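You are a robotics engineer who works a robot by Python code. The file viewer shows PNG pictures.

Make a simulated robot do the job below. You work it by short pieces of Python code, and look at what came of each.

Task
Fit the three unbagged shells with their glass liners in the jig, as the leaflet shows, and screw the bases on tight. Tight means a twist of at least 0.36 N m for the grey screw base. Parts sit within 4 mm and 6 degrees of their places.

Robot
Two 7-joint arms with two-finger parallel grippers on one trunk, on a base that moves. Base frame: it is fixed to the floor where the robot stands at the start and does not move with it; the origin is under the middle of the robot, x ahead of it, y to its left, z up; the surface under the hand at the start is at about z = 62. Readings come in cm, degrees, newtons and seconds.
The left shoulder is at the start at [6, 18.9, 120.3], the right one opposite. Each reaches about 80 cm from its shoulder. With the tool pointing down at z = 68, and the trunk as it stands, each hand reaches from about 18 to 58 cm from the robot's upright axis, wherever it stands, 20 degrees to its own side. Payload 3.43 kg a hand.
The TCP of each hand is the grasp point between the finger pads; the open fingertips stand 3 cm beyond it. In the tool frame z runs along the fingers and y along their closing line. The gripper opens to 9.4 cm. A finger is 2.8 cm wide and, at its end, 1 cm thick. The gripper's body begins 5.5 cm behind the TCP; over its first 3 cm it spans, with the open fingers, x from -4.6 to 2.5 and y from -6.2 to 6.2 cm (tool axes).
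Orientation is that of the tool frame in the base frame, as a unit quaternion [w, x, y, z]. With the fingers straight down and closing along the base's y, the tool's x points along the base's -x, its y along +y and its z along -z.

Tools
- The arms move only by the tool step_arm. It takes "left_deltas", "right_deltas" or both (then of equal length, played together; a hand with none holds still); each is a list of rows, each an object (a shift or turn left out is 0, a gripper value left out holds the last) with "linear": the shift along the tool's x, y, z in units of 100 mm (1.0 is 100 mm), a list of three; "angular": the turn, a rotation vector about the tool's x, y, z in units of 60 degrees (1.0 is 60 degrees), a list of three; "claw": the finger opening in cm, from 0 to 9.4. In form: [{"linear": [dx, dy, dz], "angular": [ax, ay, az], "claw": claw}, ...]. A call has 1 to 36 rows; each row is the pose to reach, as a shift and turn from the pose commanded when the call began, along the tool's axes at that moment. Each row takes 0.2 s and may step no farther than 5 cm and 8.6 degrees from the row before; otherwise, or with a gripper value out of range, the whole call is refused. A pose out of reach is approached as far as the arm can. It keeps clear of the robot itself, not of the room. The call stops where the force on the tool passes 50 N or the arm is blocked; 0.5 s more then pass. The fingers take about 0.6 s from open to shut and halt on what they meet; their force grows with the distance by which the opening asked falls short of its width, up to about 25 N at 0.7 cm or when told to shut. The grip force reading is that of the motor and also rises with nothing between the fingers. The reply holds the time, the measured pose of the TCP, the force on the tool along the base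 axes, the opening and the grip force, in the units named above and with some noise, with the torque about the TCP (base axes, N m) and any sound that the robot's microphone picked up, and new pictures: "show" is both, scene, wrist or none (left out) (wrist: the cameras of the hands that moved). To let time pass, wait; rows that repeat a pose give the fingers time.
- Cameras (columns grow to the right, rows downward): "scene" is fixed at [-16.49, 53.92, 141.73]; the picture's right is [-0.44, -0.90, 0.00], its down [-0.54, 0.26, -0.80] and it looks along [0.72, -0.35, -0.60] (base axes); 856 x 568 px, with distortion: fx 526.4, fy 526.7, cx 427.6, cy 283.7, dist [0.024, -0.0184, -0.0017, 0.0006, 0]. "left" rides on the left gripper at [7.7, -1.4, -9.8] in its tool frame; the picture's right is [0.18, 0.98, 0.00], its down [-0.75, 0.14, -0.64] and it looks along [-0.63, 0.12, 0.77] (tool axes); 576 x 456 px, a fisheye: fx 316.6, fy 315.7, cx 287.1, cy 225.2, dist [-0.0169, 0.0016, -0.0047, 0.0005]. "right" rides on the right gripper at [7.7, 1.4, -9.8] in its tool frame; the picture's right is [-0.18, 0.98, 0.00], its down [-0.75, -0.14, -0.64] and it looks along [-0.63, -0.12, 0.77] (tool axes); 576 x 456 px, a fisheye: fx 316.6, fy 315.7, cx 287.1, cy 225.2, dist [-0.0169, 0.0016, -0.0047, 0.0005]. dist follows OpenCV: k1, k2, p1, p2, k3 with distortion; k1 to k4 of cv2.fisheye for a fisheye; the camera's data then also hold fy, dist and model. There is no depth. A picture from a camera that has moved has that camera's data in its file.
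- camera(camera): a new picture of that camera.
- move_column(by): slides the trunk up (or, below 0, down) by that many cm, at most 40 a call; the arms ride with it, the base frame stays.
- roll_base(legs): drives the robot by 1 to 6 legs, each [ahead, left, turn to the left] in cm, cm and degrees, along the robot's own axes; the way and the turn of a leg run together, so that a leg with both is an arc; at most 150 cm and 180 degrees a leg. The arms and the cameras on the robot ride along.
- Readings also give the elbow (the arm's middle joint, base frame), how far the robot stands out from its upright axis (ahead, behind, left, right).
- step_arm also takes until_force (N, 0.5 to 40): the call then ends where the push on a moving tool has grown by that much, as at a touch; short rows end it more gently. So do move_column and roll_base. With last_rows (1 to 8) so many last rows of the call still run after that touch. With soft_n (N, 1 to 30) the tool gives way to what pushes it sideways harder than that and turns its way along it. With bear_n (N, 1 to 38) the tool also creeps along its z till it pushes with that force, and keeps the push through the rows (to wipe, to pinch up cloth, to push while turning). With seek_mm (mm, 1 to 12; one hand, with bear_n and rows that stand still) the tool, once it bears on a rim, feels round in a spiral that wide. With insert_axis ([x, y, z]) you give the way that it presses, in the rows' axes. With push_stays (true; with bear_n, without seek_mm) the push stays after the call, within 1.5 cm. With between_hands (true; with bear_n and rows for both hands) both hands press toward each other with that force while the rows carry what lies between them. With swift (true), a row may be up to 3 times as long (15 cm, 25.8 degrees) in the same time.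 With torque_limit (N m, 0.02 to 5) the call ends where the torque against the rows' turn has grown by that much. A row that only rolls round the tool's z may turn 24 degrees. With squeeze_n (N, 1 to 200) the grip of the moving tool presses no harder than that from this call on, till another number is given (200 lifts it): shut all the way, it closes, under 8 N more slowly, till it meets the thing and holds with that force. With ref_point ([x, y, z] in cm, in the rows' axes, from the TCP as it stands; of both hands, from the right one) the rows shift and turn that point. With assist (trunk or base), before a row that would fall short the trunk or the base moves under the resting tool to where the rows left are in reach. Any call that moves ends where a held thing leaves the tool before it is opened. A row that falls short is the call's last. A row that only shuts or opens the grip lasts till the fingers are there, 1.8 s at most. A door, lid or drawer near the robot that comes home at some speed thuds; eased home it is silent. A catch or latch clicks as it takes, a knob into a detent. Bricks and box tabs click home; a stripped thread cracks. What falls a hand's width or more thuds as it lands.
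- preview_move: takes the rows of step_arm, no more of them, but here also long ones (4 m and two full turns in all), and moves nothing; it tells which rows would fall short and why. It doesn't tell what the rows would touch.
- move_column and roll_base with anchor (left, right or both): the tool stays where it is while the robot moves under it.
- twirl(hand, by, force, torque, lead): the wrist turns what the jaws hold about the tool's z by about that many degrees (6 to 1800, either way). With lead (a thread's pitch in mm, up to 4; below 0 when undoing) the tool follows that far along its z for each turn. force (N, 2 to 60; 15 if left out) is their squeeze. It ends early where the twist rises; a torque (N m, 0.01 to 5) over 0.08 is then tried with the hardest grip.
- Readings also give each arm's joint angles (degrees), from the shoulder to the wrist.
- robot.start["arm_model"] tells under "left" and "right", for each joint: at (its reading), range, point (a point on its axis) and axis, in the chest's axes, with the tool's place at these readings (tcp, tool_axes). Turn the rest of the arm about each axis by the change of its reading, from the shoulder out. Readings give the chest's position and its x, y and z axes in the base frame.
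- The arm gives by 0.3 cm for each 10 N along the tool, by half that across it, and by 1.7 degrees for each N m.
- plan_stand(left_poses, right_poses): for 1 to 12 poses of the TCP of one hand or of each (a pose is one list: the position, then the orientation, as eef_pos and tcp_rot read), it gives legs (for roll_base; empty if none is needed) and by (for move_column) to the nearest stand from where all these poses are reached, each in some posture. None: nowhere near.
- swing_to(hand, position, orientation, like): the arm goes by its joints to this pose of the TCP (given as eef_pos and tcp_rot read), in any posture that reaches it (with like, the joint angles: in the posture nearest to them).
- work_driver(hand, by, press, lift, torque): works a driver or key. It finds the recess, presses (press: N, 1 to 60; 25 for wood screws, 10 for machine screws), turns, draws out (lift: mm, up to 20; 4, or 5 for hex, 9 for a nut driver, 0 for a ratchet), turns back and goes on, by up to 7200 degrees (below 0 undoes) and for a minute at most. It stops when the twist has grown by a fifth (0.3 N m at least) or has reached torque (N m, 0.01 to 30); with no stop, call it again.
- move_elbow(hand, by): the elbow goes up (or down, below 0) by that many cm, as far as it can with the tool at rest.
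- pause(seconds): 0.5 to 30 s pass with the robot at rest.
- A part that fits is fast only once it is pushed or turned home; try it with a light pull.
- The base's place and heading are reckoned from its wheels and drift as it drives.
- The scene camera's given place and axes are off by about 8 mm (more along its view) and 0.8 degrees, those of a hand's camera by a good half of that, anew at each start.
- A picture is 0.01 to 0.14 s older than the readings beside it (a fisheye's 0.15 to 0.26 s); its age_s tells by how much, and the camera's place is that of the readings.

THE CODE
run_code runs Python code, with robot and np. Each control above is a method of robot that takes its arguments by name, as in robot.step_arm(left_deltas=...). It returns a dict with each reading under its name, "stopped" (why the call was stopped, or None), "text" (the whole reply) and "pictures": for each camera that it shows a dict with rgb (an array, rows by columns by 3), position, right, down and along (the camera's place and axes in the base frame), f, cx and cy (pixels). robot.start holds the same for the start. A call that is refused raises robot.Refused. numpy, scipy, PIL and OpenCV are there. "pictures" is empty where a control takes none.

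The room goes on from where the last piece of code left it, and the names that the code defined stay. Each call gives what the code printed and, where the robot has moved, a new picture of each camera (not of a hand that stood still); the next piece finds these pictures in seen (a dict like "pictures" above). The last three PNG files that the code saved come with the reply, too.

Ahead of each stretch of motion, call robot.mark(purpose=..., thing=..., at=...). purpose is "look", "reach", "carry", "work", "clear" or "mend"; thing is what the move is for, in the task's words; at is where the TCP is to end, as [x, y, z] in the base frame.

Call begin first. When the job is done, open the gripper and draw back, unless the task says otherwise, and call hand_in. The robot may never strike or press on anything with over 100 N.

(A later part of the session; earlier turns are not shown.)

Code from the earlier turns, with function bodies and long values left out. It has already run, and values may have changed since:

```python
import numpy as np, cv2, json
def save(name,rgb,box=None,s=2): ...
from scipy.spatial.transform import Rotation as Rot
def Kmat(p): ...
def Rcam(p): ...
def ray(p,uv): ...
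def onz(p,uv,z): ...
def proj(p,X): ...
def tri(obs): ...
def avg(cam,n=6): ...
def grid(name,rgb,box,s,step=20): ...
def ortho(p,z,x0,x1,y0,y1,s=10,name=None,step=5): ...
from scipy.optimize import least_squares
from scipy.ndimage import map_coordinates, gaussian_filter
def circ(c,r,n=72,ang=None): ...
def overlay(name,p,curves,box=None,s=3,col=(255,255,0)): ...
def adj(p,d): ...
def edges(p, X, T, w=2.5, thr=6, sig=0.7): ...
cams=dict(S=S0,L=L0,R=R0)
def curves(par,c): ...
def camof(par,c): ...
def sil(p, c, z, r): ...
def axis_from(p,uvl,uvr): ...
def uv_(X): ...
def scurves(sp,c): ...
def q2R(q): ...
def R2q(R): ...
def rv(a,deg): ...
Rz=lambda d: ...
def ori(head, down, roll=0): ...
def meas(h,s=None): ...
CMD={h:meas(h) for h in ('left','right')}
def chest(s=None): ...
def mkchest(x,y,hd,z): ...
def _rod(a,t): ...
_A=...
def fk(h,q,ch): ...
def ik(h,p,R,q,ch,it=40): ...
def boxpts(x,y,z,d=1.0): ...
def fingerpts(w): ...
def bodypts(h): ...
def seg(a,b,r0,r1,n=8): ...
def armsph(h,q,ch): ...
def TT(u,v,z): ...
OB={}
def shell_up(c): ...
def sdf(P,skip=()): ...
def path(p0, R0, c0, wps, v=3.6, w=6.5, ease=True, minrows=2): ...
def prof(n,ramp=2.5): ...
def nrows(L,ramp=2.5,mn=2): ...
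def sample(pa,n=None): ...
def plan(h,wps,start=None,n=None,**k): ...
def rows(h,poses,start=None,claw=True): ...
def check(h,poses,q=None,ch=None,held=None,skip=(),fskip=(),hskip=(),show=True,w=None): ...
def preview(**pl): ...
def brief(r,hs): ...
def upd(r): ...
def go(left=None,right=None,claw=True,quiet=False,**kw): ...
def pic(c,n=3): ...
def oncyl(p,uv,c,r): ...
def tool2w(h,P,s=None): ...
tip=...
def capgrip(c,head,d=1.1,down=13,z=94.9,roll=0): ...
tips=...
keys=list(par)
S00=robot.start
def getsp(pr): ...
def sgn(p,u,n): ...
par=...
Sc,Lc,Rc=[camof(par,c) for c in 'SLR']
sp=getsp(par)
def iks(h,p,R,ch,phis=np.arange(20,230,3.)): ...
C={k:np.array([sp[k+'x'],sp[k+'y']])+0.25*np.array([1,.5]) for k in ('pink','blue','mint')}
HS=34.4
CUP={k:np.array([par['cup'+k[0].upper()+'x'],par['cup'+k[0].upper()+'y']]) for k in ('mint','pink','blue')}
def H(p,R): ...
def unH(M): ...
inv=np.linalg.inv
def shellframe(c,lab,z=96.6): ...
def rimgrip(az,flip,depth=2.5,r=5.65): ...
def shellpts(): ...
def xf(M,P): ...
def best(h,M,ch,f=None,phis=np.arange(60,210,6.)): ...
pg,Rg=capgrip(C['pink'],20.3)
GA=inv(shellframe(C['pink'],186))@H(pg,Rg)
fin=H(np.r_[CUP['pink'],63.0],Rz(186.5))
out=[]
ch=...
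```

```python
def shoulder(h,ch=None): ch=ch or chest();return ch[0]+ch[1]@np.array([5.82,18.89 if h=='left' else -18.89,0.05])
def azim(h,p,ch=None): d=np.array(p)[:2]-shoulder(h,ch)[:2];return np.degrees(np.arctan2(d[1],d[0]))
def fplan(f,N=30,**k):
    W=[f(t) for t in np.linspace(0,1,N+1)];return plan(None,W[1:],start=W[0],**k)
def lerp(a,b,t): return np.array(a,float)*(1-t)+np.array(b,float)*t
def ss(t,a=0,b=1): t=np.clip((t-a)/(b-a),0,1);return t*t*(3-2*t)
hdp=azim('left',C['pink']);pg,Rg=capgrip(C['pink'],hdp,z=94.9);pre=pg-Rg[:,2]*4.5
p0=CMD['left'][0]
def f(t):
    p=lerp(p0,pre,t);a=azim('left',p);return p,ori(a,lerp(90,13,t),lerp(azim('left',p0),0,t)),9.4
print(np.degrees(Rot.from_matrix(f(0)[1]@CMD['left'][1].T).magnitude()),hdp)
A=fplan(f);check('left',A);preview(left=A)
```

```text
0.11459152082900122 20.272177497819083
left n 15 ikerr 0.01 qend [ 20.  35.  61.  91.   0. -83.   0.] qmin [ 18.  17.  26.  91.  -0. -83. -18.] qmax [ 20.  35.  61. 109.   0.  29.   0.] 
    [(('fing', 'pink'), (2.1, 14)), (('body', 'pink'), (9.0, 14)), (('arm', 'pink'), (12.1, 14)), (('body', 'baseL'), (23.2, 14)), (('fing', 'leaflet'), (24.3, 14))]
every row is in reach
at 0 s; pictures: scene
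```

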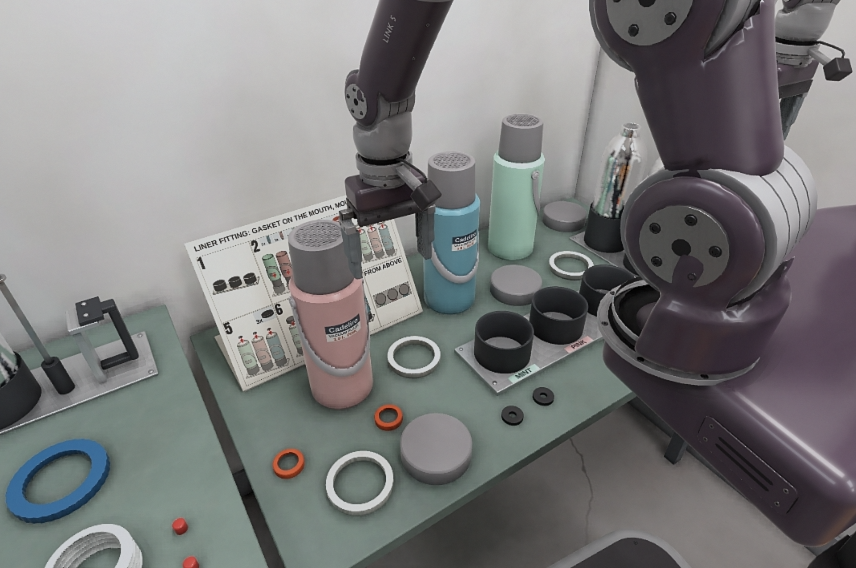

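```python
robot.mark(purpose='reach',thing='pink shell',at=[float(x) for x in pg])
r=go(left=A)
L1=pic('left');S1=pic('scene')
cv=[circ((*C['pink'],sp['zt']),sp['Rt']),circ((*C['pink'],sp['zc']),sp['Rc']),circ((*C['pink'],sp['zs']),sp['Rs'])]+[tool2w('left',t) for t in tip]
overlay('a.png',L1,cv,None,2.4)
save('b.png',S1['rgb'],(175,170,435,400),5)
```

```text
t 4.0 stopped: None
  left [48.55, 34.64, 96.43] F [0.6, 0.8, -0.1] T [0.04, 0.01, 0.0] w 9.4 g 0.0 q [20.5, 33.3, 61.3, 90.8, -0.2, -82.5, 0.1]
  | left joints allow a turn about the tool's z of: [170.0, -170.0]
at 4 s; pictures: scene, left, a.png, b.png
```

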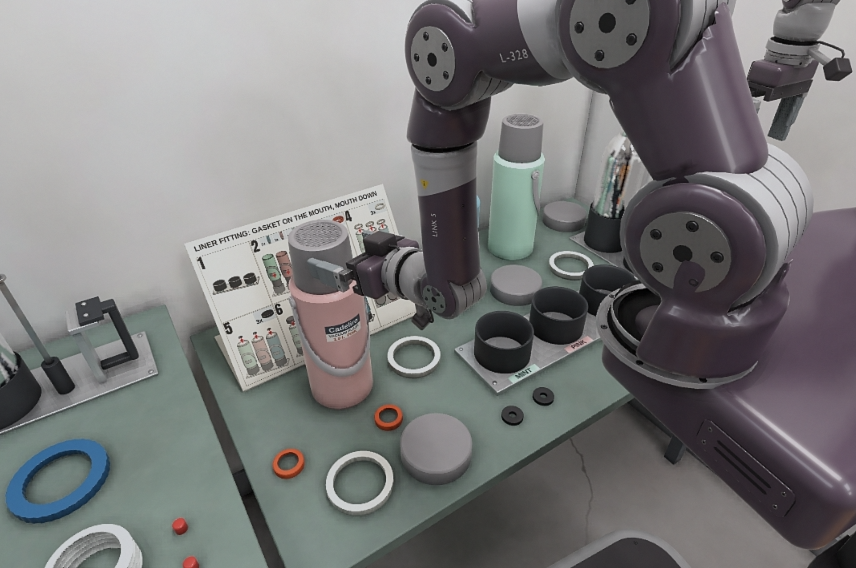

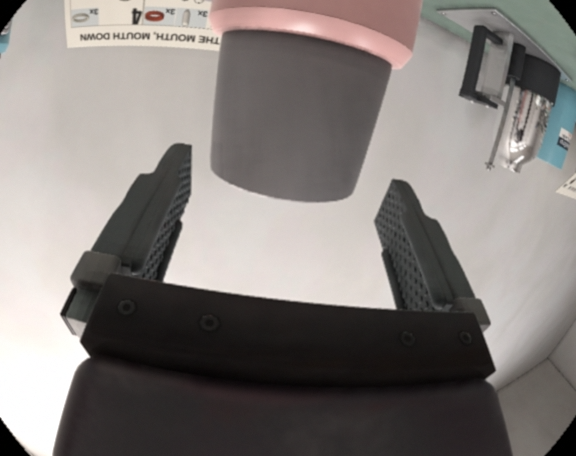

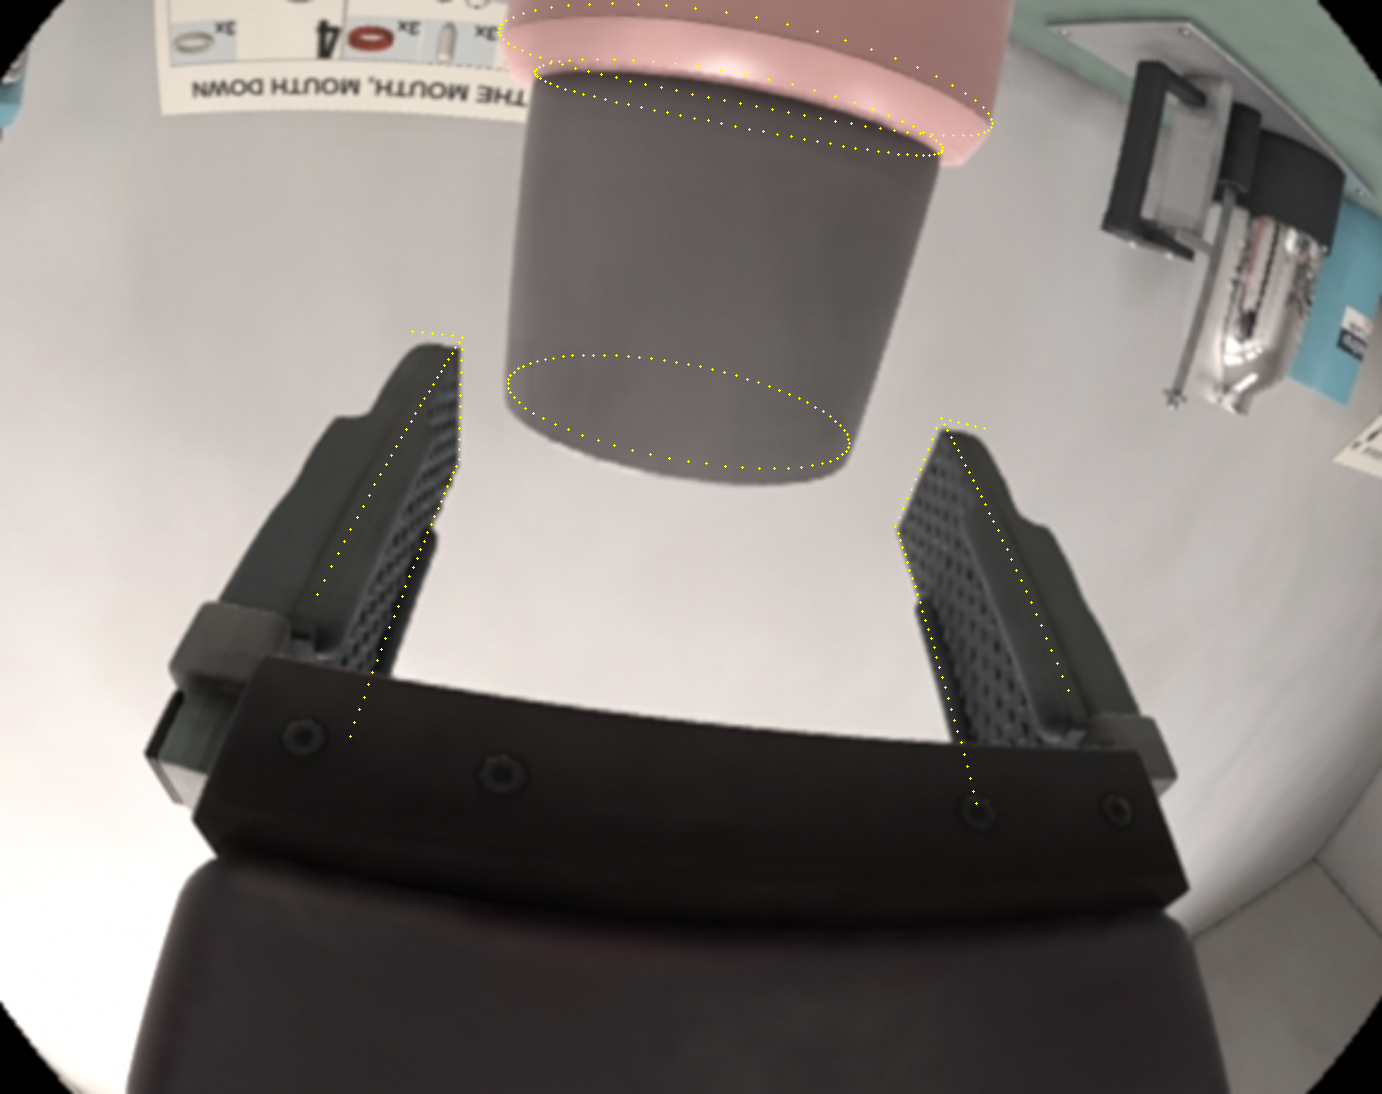

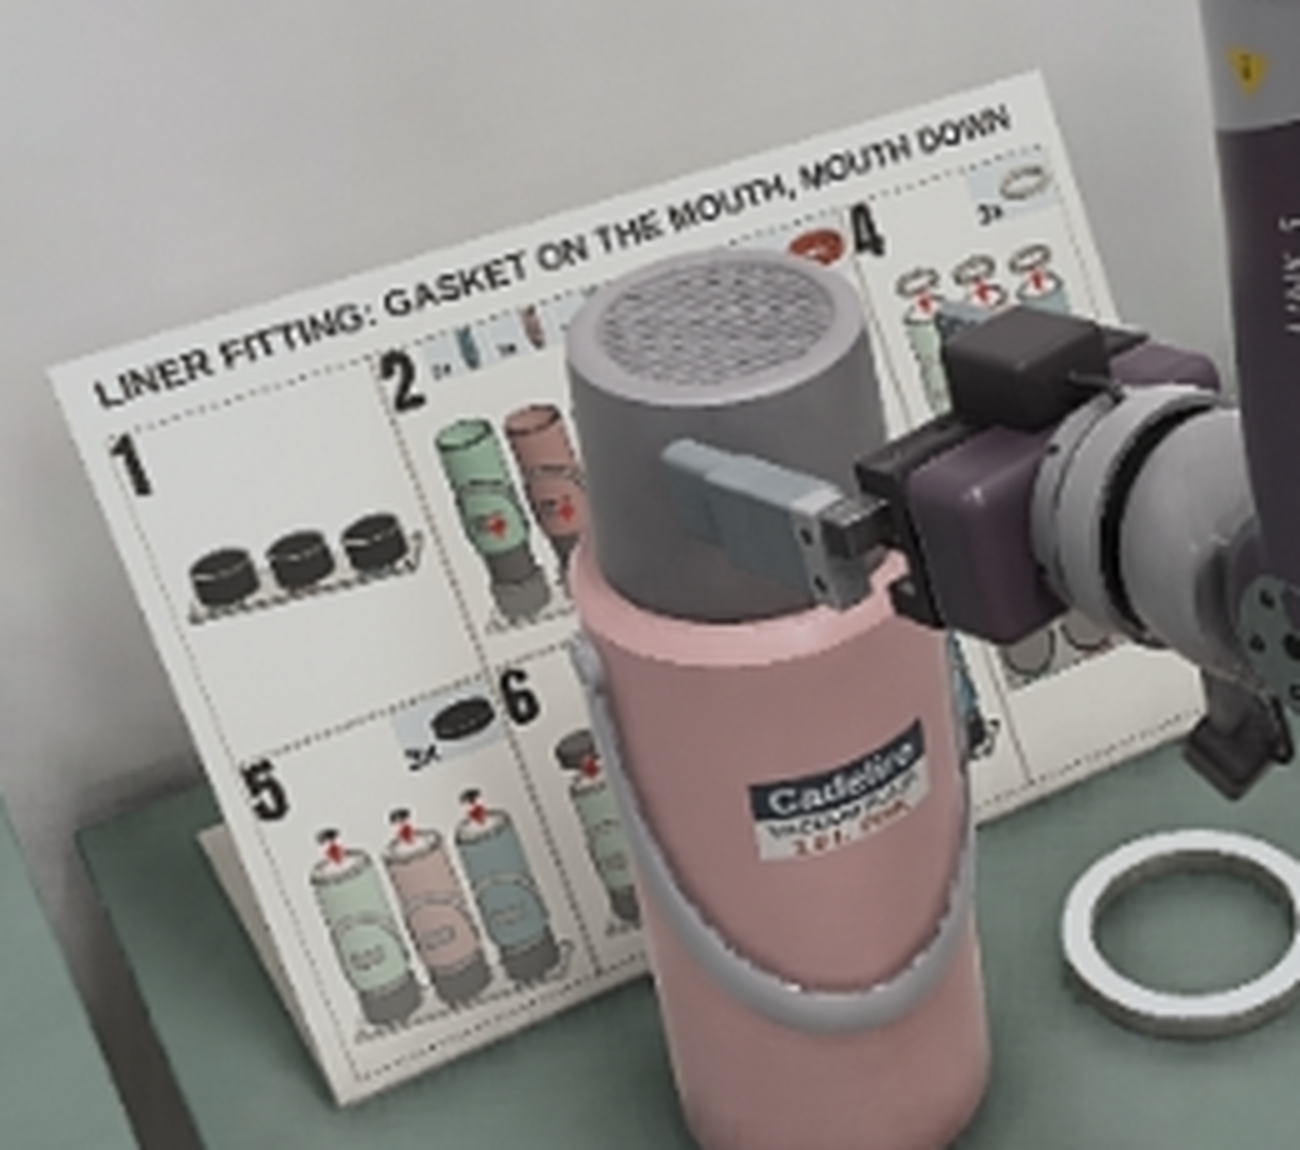

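```python
def raw(c,n=3): return avg(c,n)
def capcurves(p,ctr,s,amax=65):
    d=p['position'][:2]-np.array(ctr);a0=np.arctan2(d[1],d[0]);near=a0+np.radians(np.linspace(-amax,amax,24));out=[]
    for r,z in [(s['Rt'],s['zt']),(s['Rs'],s['zs'])]: out.append((circ((*ctr,z),r,ang=near),np.c_[-np.sin(near),np.cos(near),0*near]))
    for f in np.linspace(.12,.9,20):
        for X in sil(p,ctr,s['zc']+f*(s['zt']-s['zc']),s['Rc']+f*(s['Rt']-s['Rc'])): out.append((X[None],np.array([[0,0,1.]])))
    return np.vstack([a for a,b in out]),np.vstack([b for a,b in out])
def cpar(pr,c): return np.array([pr[c+str(i)] for i in range(6)])
VIEWS=[(c,cams[c],(lambda pr,c=c:[np.vstack(a) for a in zip(curves(pr,c),scurves(getsp(pr),c))])) for c in 'SLR']
L1r=raw('left');VIEWS.append(('L',L1r,lambda pr:capcurves(L1r,(pr['s_pinkx'],pr['s_pinky']),getsp(pr))))
EXTRA=[]
def bundle(ws=(1.5,1.5),free=None,wlast=None):
    global par,Sc,Lc,Rc,sp
    keys=free or list(par)
    for it,w in enumerate(ws):
        ob=[]
        for j,(c,p,f) in enumerate(VIEWS):
            q=adj(p,cpar(par,c));u,n,ok=edges(q,*f(par),wlast[it] if (wlast and j==len(VIEWS)-1) else w);ob.append((u,n,ok,sgn(q,u,n)))
        def res(v):
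            pr=dict(par);pr.update(zip(keys,v));r=[]
            for (c,p,f),(u,n,ok,sg_) in zip(VIEWS,ob):
                e=(((proj(adj(p,cpar(pr,c)),f(pr)[0])-u)*n).sum(1)-pr['eb']*sg_)[ok];r.append(np.sign(e)*np.sqrt(np.log1p((e/0.6)**2)))
            for c in 'SLR':
                r.append(cpar(pr,c)/(np.array([.45,.45,.8,.5,.5,.5])*(1 if c=='S' else .55))*1.5)
                if c in tips:
                    for (a,s_),u_ in tips[c]: r.append((proj(camof(pr,c),tool2w({'L':'left','R':'right'}[c],[pr['fxb'] if a else pr['fxa'],s_*pr['fy'],pr['fz']],S00))-u_)*2.5)
            r.append([(pr['zt']-62)/0.5,(pr['fxa']+pr['fxb'])/0.03,(pr['fxa']-1.3)/.2,(pr['fz']-3)/.1,(pr['fy']-4.7)/.04])
            for e in EXTRA: r.append(np.ravel(e(pr)))
            return np.concatenate(r)
        s=least_squares(res,[par[k] for k in keys],max_nfev=10);par=dict(par);par.update(zip(keys,s.x))
    Sc,Lc,Rc=[camof(par,c) for c in 'SLR'];sp=getsp(par)
    print({k:round(float(v),2) for k,v in par.items()})
par['s_zt']+=.3;par['s_zs']+=.25
bundle((3,2,1.5),wlast=(6,3,2))
L1=adj(L1r,cpar(par,'L'));overlay('a.png',L1,[VIEWS[-1][2](par)[0]],(150,0,450,240),4.5)
```

```text
{'zt': 62.68, 'Rro': 5.51, 'Rri': 4.19, 'hr': 0.94, 'Rgo': 2.47, 'Rgi': 1.75, 'hg': 0.49, 'Rpo': 2.11, 'hp': 0.03, 'Rb': 6.08, 'hb': 3.05, 'Rco': 5.66, 'hc': 7.27, 'hpl': 0.76, 'Rci': 4.97, 'ringLx': 34.09, 'ringLy': 41.63, 'ringMx': 56.12, 'ringMy': 21.63, 'ringRx': 67.54, 'ringRy': -27.77, 'g1x': 44.39, 'g1y': 32.3, 'g2x': 43.1, 'g2y': 51.25, 'g3x': 39.2, 'g3y': -27.59, 'p1x': 34.48, 'p1y': 11.77, 'p2x': 35.66, 'p2y': 4.02, 'p3x': 35.95, 'p3y': -16.67, 'baseLx': 33.55, 'baseLy': 27.97, 'baseMx': 65.88, 'baseMy': -9.79, 'baseRx': 86.59, 'baseRy': -40.26, 'cupMx': 48.45, 'cupMy': 5.14, 'cupPx': 50.13, 'cupPy': -9.8, 'cupBx':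 51.81, 'cupBy': -24.65, 'S0': 0.56, 'S1': -0.14, 'S2': 1.96, 'S3': -0.17, 'S4': -0.01, 'S5': 0.69, 'L0': -0.04, 'L1': -0.11, 'L2': -0.13, 'L3': 0.45, 'L4': -0.12, 'L5': -0.15, 'R0': 0.0, 'R1': -0.23, 'R2': 0.05, 'R3': 0.19, 'R4': -0.07, 'R5': -0.31, 'fxa': 1.37, 'fxb': -1.37, 'fz': 2.82, 'fy': 4.8, 'eb': -0.81, 's_pinkx': 55.96, 's_pinky': 37.36, 's_bluex': 70.6, 's_bluey': 5.69, 's_mintx': 82.24, 's_minty': -19.09, 's_zt': 96.89, 's_Rt': 4.6, 's_zc': 88.94, 's_Rc': 5.04, 's_zs': 88.04, 's_Rs': 6.07, 's_Rl': 6.13}
at 4 s; pictures: a.png
```

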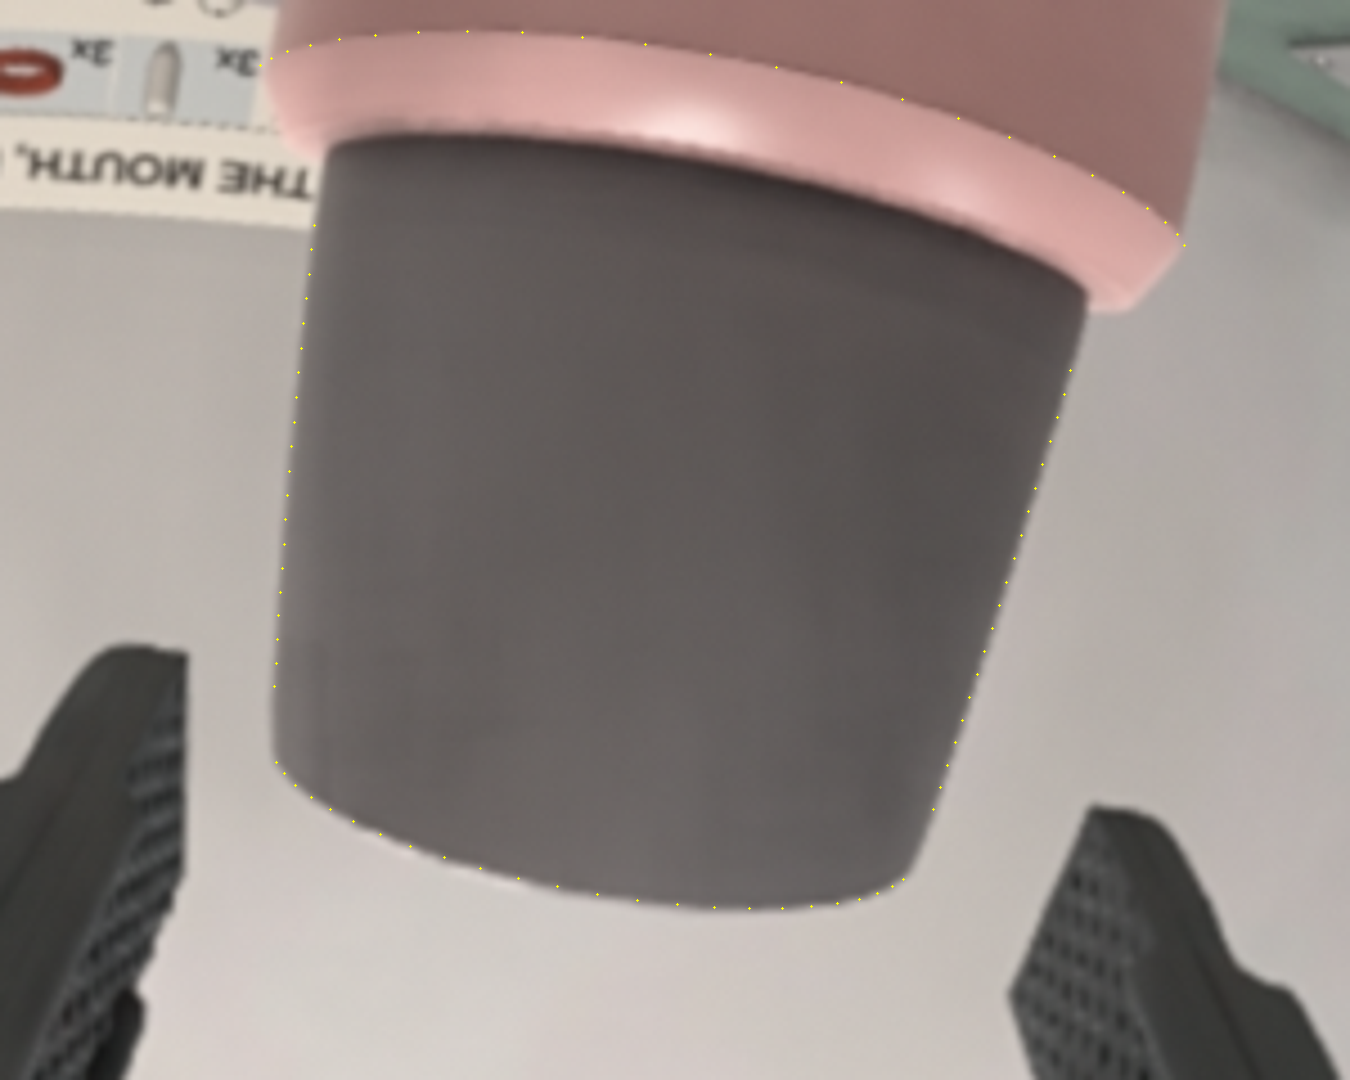

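```python
C={k:np.array([sp[k+'x'],sp[k+'y']]) for k in ('pink','blue','mint')}
pg,Rg=capgrip(C['pink'],hdp,d=0.9,z=95.05)
robot.mark(purpose='reach',thing='pink shell',at=[float(x) for x in pg])
A=plan('left',[(pg,Rg,9.4)],v=1.1)
r=go(left=A)
L2=pic('left',2)
cv=[circ((*C['pink'],sp['zt']),sp['Rt']),circ((*C['pink'],sp['zs']),sp['Rs'])]
overlay('a.png',L2,cv,(110,0,470,300),3.5)
```

```text
t 5.5 stopped: None
  left [52.28, 35.99, 95.78] F [0.1, -0.3, 0.4] T [-0.01, -0.02, -0.04] w 9.4 g 0.1 q [20.5, 38.5, 56.7, 83.6, -0.3, -76.0, 0.2]
  | left joints allow a turn about the tool's z of: [170.0, -170.0]
at 6 s; pictures: scene, left, a.png
```

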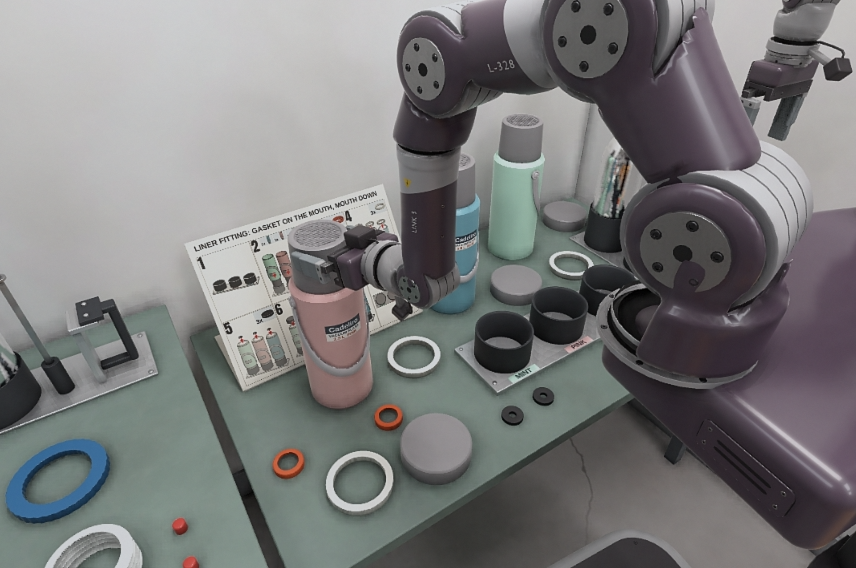

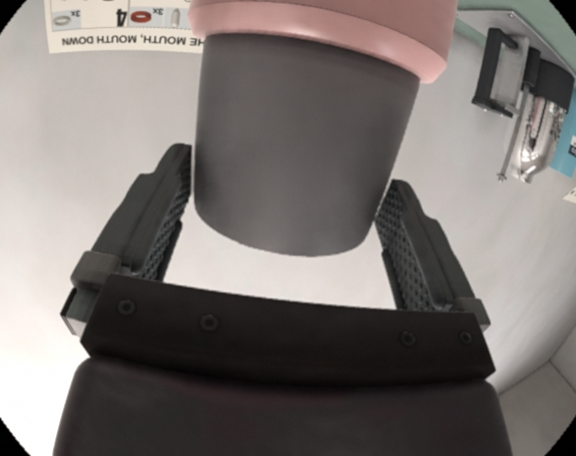

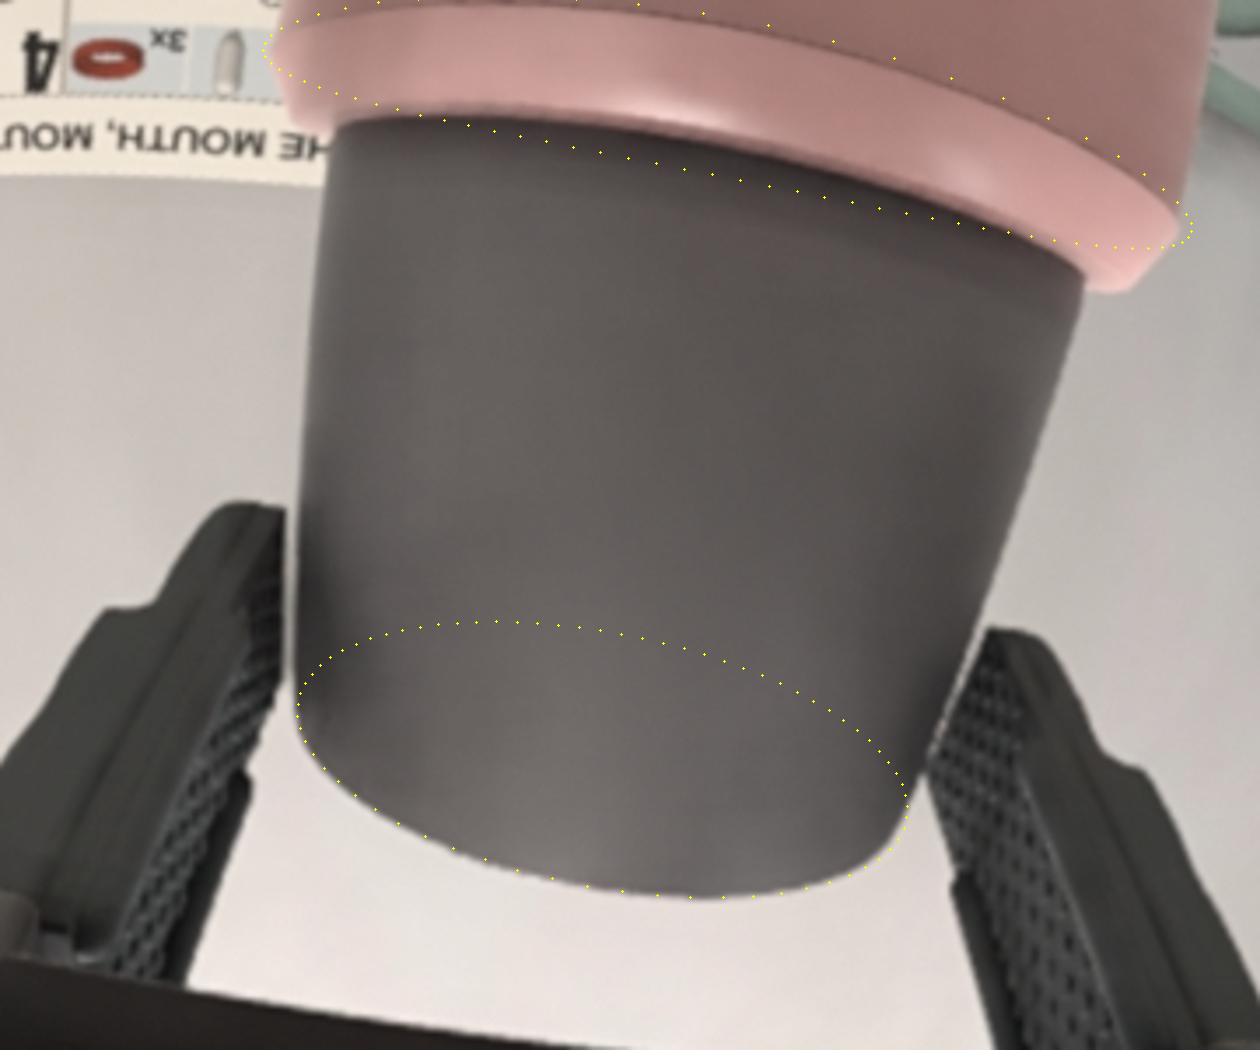

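```python
def grip(h,w,n=1,**kw):
    p,R=CMD[h];return go(**{h:[(p,R,w)]*n},**kw)
def column(by,**kw):
    before={h:meas(h) for h in CMD};r=robot.move_column(by=by,**kw);upd(r)
    for h in CMD:
        m=meas(h);CMD[h]=(CMD[h][0]+(m[0]-before[h][0]),CMD[h][1]) if np.linalg.norm(CMD[h][0]-before[h][0])<0.4 and False else m
    brief(r,('left','right'));print(r['chest position']);return r
r=grip('left',0)
r=robot.pause(seconds=1.0);upd(r);brief(r,['left'])
L3=pic('left',2);save('a.png',L3['rgb'],(110,0,470,300),3.5)
```

```text
t 6.1 stopped: None
  left [52.28, 36.02, 95.77] F [0.4, -0.2, 0.0] T [0.03, -0.03, -0.03] w 9.33 g 25.4 q [20.7, 38.4, 56.7, 83.7, -0.5, -75.9, 0.2]
  | left joints allow a turn about the tool's z of: [170.0, -170.0]
t 7.1 stopped: None
  left [52.24, 35.99, 95.75] F [0.5, -0.8, 0.4] T [0.07, 0.03, -0.01] w 9.29 g 25.3 q [20.5, 38.4, 56.8, 83.7, -0.3, -76.0, 0.0]
at 7 s; pictures: scene, a.png
```

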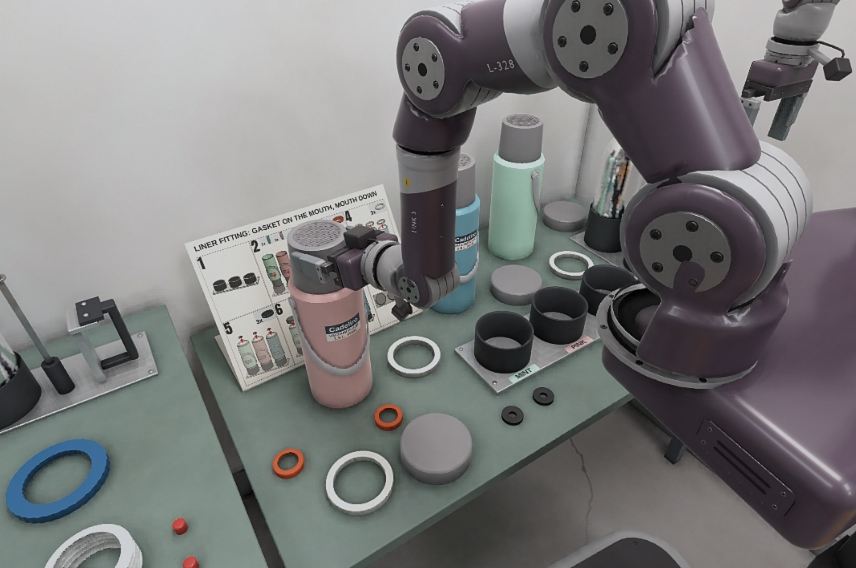

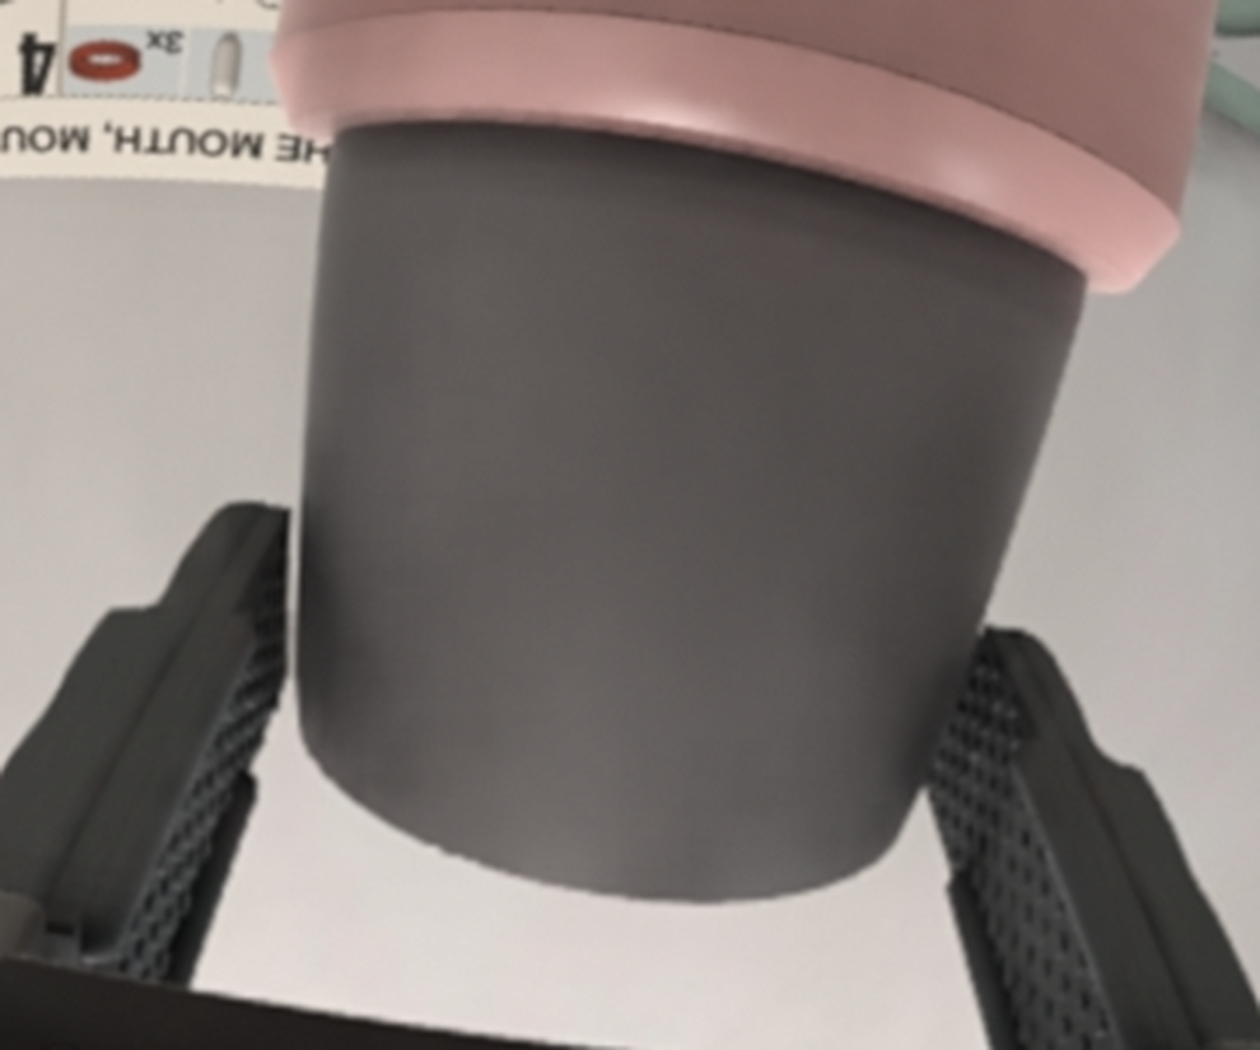

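```python
robot.mark(purpose='carry',thing='pink shell',at=[46.,10.,86.])
CMD['left']=meas('left')
A=plan('left',[(CMD['left'][0]+[0,0,2],CMD['left'][1],0)],v=1.0);r=go(left=A)
r=robot.pause(seconds=1.5);upd(r);brief(r,['left'])
L4=pic('left',2);save('a.png',L4['rgb'],(110,0,470,300),3.5)
```

```text
t 8.3 stopped: None
  left [52.41, 36.06, 97.52] F [0.1, 0.5, -2.5] T [-0.02, 0.07, 0.01] w 9.21 g 25.1 q [20.5, 34.4, 56.7, 86.8, -0.3, -75.1, 0.2]
  | left joints allow a turn about the tool's z of: [170.0, -170.0]
t 9.8 stopped: None
  left [52.41, 36.07, 97.51] F [-0.4, 0.8, -2.5] T [-0.02, 0.13, 0.01] w 9.2 g 24.9 q [20.6, 34.4, 56.7, 86.8, -0.3, -75.1, 0.2]
at 10 s; pictures: scene, left, a.png
```

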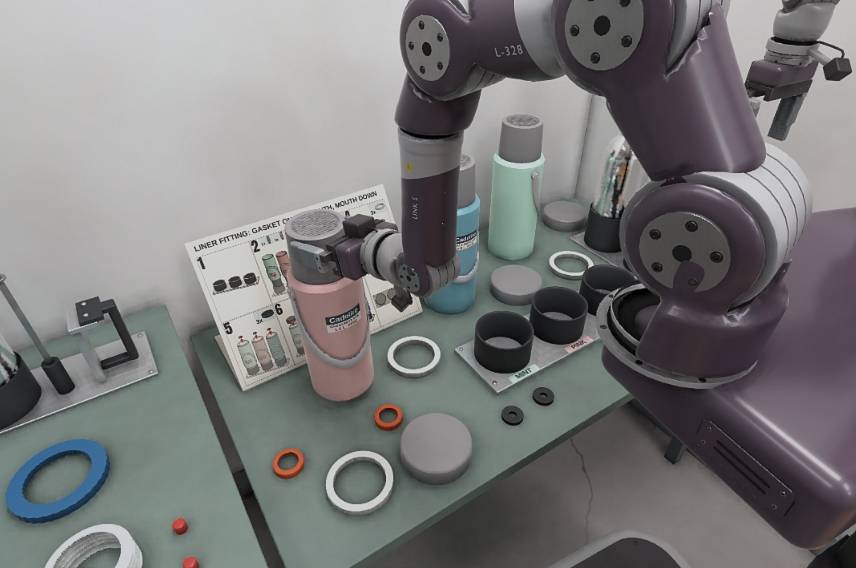

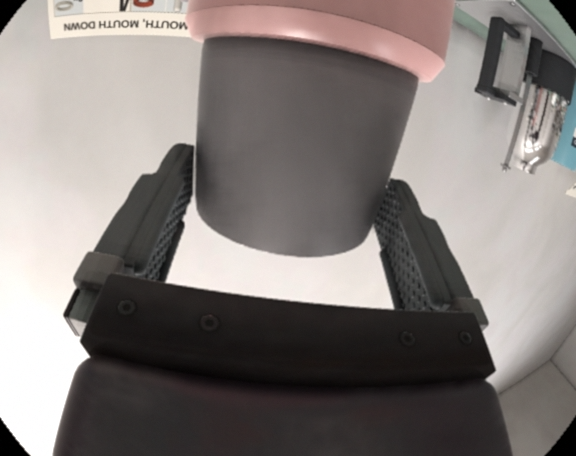

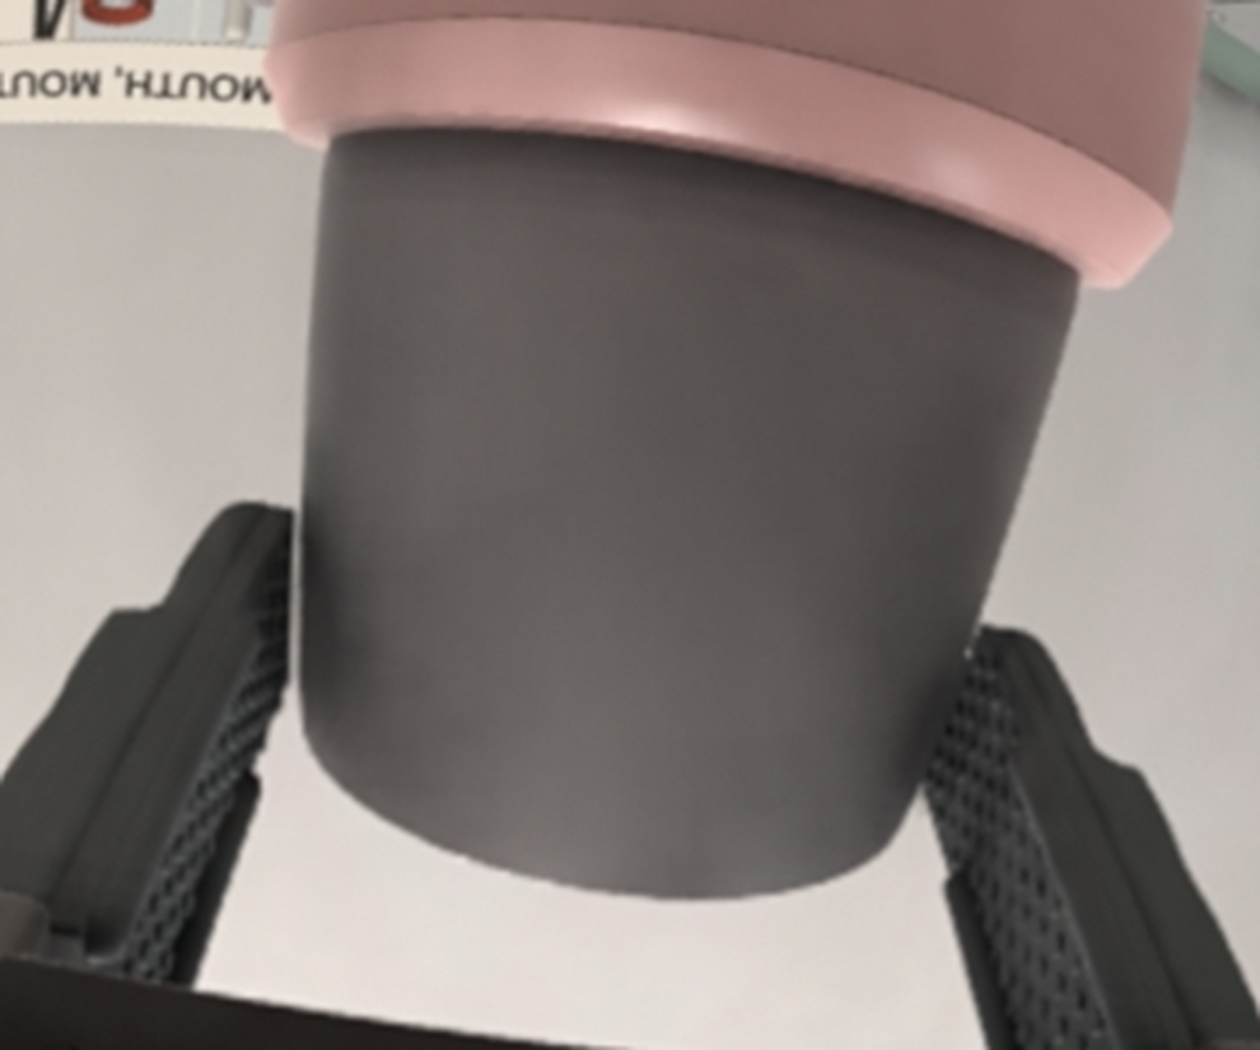

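```python
HS=34.3
def shellcurves(p,S,parts,amax=65):
    o=inv(S)[:3]@np.r_[p['position'],1];a0=np.arctan2(o[1],o[0]);near=a0+np.radians(np.linspace(-amax,amax,20));X=[];T=[]
    def ring(r,z,a): X.append(circ((0,0,z),r,ang=a));T.append(np.c_[-np.sin(a),np.cos(a),0*a])
    def side(z0,r0,z1,r1,n=14):
        for f in np.linspace(.08,.92,n):
            z=z0+f*(z1-z0);r=r0+f*(r1-r0);k=(r1-r0)/(z1-z0);da=np.arccos(np.clip((r+k*(o[2]-z))/np.hypot(o[0],o[1]),-1,1))
            for s_ in (-1,1): X.append(circ((0,0,z),r,ang=np.array([a0+s_*da])));T.append(np.array([[0,0,1.]]))
    if 'top' in parts: ring(4.6,0,near)
    if 'sh' in parts: ring(6.07,8.85,near)
    if 'cap' in parts: side(0,4.6,7.95,5.04)
    if 'body' in parts: side(9,6.1,31,6.13,24)
    return xf(S,np.vstack(X)),np.vstack(T)@S[:3,:3].T
def dpose(S,v): return S@H(v[:3],Rot.from_rotvec(np.radians([v[3],v[4],0])).as_matrix())
def fitpose(views,S,ws=(5,3,2,1.5),prior=(2,2,2,5,5),cf=shellcurves):
    v=np.zeros(5)
    for w in ws:
        ob=[]
        for p,parts in views:
            u,n,ok=edges(p,*cf(p,dpose(S,v),parts),w);ob.append((u,n,ok,sgn(p,u,n)))
        def res(v):
            r=[v/np.array(prior)]
            for (p,parts),(u,n,ok,sg_) in zip(views,ob):
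                e=(((proj(p,cf(p,dpose(S,v),parts)[0])-u)*n).sum(1)-par['eb']*sg_)[ok];r.append(np.sign(e)*np.sqrt(np.log1p((e/0.7)**2)))
            return np.concatenate(r)
        s=least_squares(res,v);v=s.x
    print('fit',v.round(2),'cost/pt %.2f'%(2*s.cost/len(s.fun)),'n',len(s.fun));return dpose(S,v)
Sp=shellframe(C['pink'],186,sp['zt'])
fitpose([(L2,'top sh cap')],Sp);fitpose([(L3,'top sh cap')],Sp)
S4=fitpose([(L4,'top sh cap')],H([.1,.05,1.75],np.eye(3))@Sp)
GA=inv(S4)@H(*meas('left'));print(GA.round(2))
del OB['pink']
ch=chest();ch=(ch[0]+[0,0,10],ch[1]);p0=CMD['left'][0]+[0,0,10];pH=np.array([46,10,87.])
def f(t):
    p=lerp(p0,pH,t);p[2]=lerp(p0[2],pH[2],ss(t,.3,1));return p,ori(lerp(hdp,-50,t),lerp(13,0,t),-150*t),0
A=fplan(f);held=xf(inv(GA),shellpts());check('left',A,ch=ch,held=held,w=9.2)
SH=H(*A[-1][:2])@inv(GA)
MB=SH@rimgrip(-90,1);pB,RB=unH(MB);preB=pB-RB[:,2]*8
B=plan('right',[(preB,RB,4.0)],start=(CMD['right'][0]+[0,0,10],CMD['right'][1],9.4));qb=check('right',B,ch=ch)
print(preB,pB,CMD['right'][0])
```

```text
fit [-0.14 -0.02 -0.06  0.03  0.18] cost/pt 0.14 n 68
fit [-0.07  0.09 -0.02  0.24  0.08] cost/pt 0.15 n 66
fit [-0.01  0.14 -0.18  1.12  0.06] cost/pt 0.14 n 68
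[[ 0.22  0.25 -0.94  3.78]
 [-0.04  0.97  0.24 -1.07]
 [ 0.98 -0.02  0.22  1.33]
 [ 0.    0.    0.    1.  ]]
left n 27 ikerr 0.01 qend [ 14.  98.  34.  49. -64. -91. 148.] qmin [ 14.  34.  34.  49. -64. -92.   2.] qmax [ 22.  98.  60.  90.  -1. -75. 148.] 
    [(('held', 'blue'), (1.5, 7)), (('held', 'leaflet'), (7.1, 1)), (('held', 'cupM'), (10.0, 6)), (('body', 'cupM'), (11.5, 25)), (('held', 'table'), (12.1, 1))]
right n 10 ikerr 0.02 qend [ -2.   8.  10. 119.  49.  38.  -4.] qmin [ -2.   8.   9. 112.   2.  38. -26.] qmax [ 26.  19.  11. 119.  49.  43.  -4.] 
    [(('body', 'wallR'), (18.5, 0)), (('fing', 'wallR'), (19.1, 0)), (('fing', 'lin1'), (20.2, 0)), (('arm', 'wallR'), (20.9, 0)), (('fing', 'lin2'), (26.5, 0))]
[ 42.19489003  -8.23536822 124.52449765] [ 43.96748635  -4.46370547 117.6957011 ] [ 37.9  -35.23 107.2 ]
at 10 s; pictures: none, as the robot has not moved
```

```python
def f(t):
    p=lerp(p0,pH,t);p[2]=lerp(p0[2],pH[2],ss(t,.3,1));p[0]-=3*np.sin(np.pi*t);return p,ori(lerp(hdp,-50,t**.8),lerp(13,0,ss(t,.45,1)),-150*t),0
A=fplan(f,w=6);check('left',A,ch=ch,held=held,w=9.2)
column(10)
p0=CMD['left'][0].copy();A=fplan(f,w=6)
B=plan('right',[(preB,RB,4.0)],n=16);B=[(*CMD['right'],9.4)]*(len(A)-16)+B
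check('left',A,held=held,w=9.2);check('right',B);preview(left=A,right=B)
print(min(np.linalg.norm((fingerpts(b[2])@b[1].T+b[0])[:,None]-xf(H(*a[:2]),held)[None],axis=2).min() for a,b in zip(A,B)))
```

```text
left n 28 ikerr 0.01 qend [ 14.  99.  32.  51. -64. -91. 148.] qmin [ 14.  32.  32.  51. -64. -92.   2.] qmax [ 28.  99.  59.  96.  -2. -75. 148.] 
    [(('held', 'blue'), (6.9, 6)), (('held', 'leaflet'), (7.5, 0)), (('held', 'cupM'), (9.1, 7)), (('body', 'cupM'), (11.5, 27)), (('held', 'table'), (12.0, 2))]
t 12.0 stopped: None
  left [52.33, 36.11, 107.64] F [-0.9, -0.2, -2.8] T [-0.05, 0.12, 0.0] w 9.2 g 24.7 q [20.5, 33.7, 58.4, 85.3, -0.2, -74.5, 0.2]
  right [38.08, -35.31, 117.04] F [-0.8, -0.9, 0.6] T [-0.03, -0.02, 0.02] w 9.39 g 0.0 q [27.2, 19.9, 10.4, 111.9, 0.0, 37.8, -27.2]
[0.2, 0.04, 129.86]
left n 28 ikerr 0.01 qend [ 14.  99.  33.  50. -64. -91. 148.] qmin [ 14.  31.  33.  50. -64. -91.   2.] qmax [ 28.  99.  61.  94.  -2. -74. 148.] 
    [(('held', 'blue'), (6.9, 6)), (('held', 'leaflet'), (7.4, 0)), (('held', 'cupM'), (9.0, 7)), (('body', 'cupM'), (11.5, 27)), (('held', 'table'), (11.9, 2))]
right n 28 ikerr 0.02 qend [ -2.   9.   9. 119.  49.  38.  -4.] qmin [ -2.   9.   9. 111.  -0.  38. -27.] qmax [ 27.  21.  10. 119.  49.  43.  -4.] 
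    [(('body', 'wallR'), (17.7, 0)), (('fing', 'wallR'), (18.0, 11)), (('fing', 'lin1'), (19.6, 11)), (('arm', 'wallR'), (20.2, 11)), (('fing', 'lin2'), (26.0, 11))]
every row is in reach
5.771698190307605
at 12 s; pictures: scene, right, left
```

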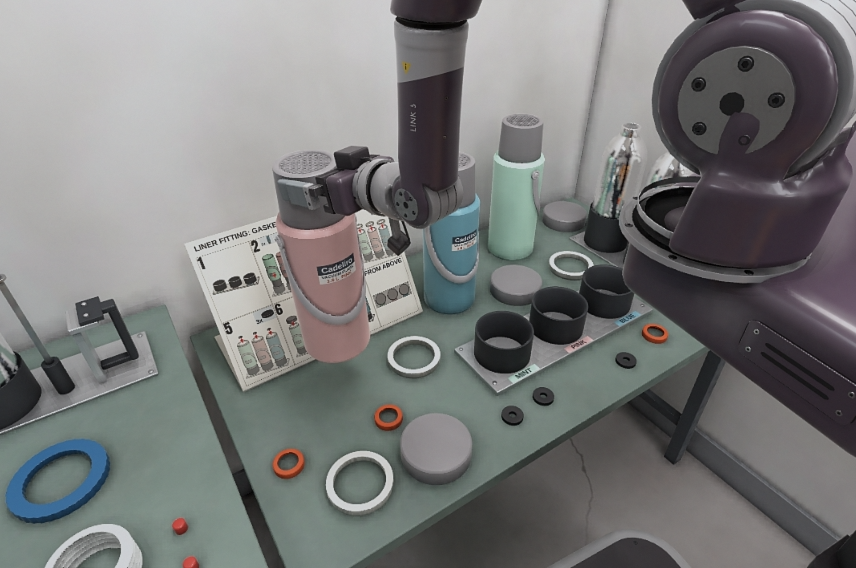

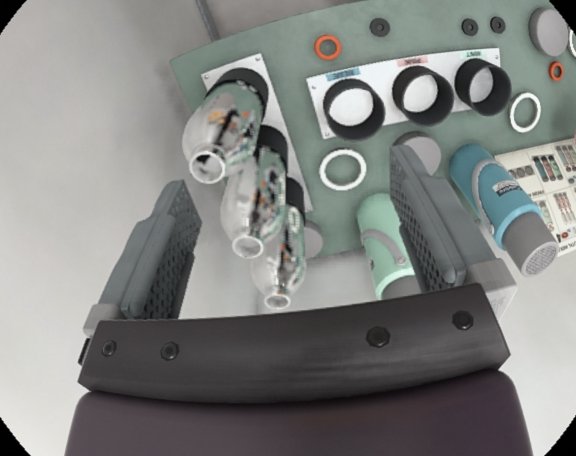

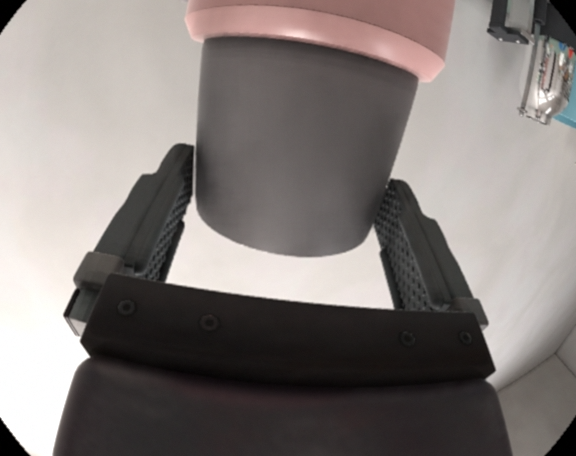

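```python
R1r=raw('right');S2r=raw('scene')
r=go(left=A,right=B)
R2=pic('right');L5=pic('left',2);S3=pic('scene',8)
SH=H(*meas('left'))@inv(GA)
overlay('a.png',R2,[xf(SH,circ((0,0,HS),6.1)),xf(SH,circ((0,0,HS),5.6))],None,2.4)
save('b.png',S3['rgb'],(175,170,435,400),5)
```

```text
t 13.7 stopped: stopped in row 7 (left hand): the held thing left the tool; the commanded pose is now the measured one
  left [49.72, 31.78, 107.69] F [-0.1, -0.3, -0.5] T [0.0, 0.03, -0.01] w 0.01 g 19.5 q [26.1, 31.2, 60.6, 90.4, -22.7, -78.9, 24.3]
  right [37.97, -35.13, 117.17] F [-0.6, 0.5, 0.7] T [0.01, 0.0, 0.01] w 9.39 g 0.1 q [27.2, 19.9, 10.4, 111.9, 0.0, 37.9, -27.2]
  | left joints allow a turn about the tool's z of: [200.0, -150.0]
  | right joints allow a turn about the tool's z of: [200.0, -140.0]
  | heard: thud, thud
  | stopped in row 7 (left hand): the held thing left the tool; the commanded pose is now the measured one
at 15 s; pictures: scene, left, a.png, b.png
```

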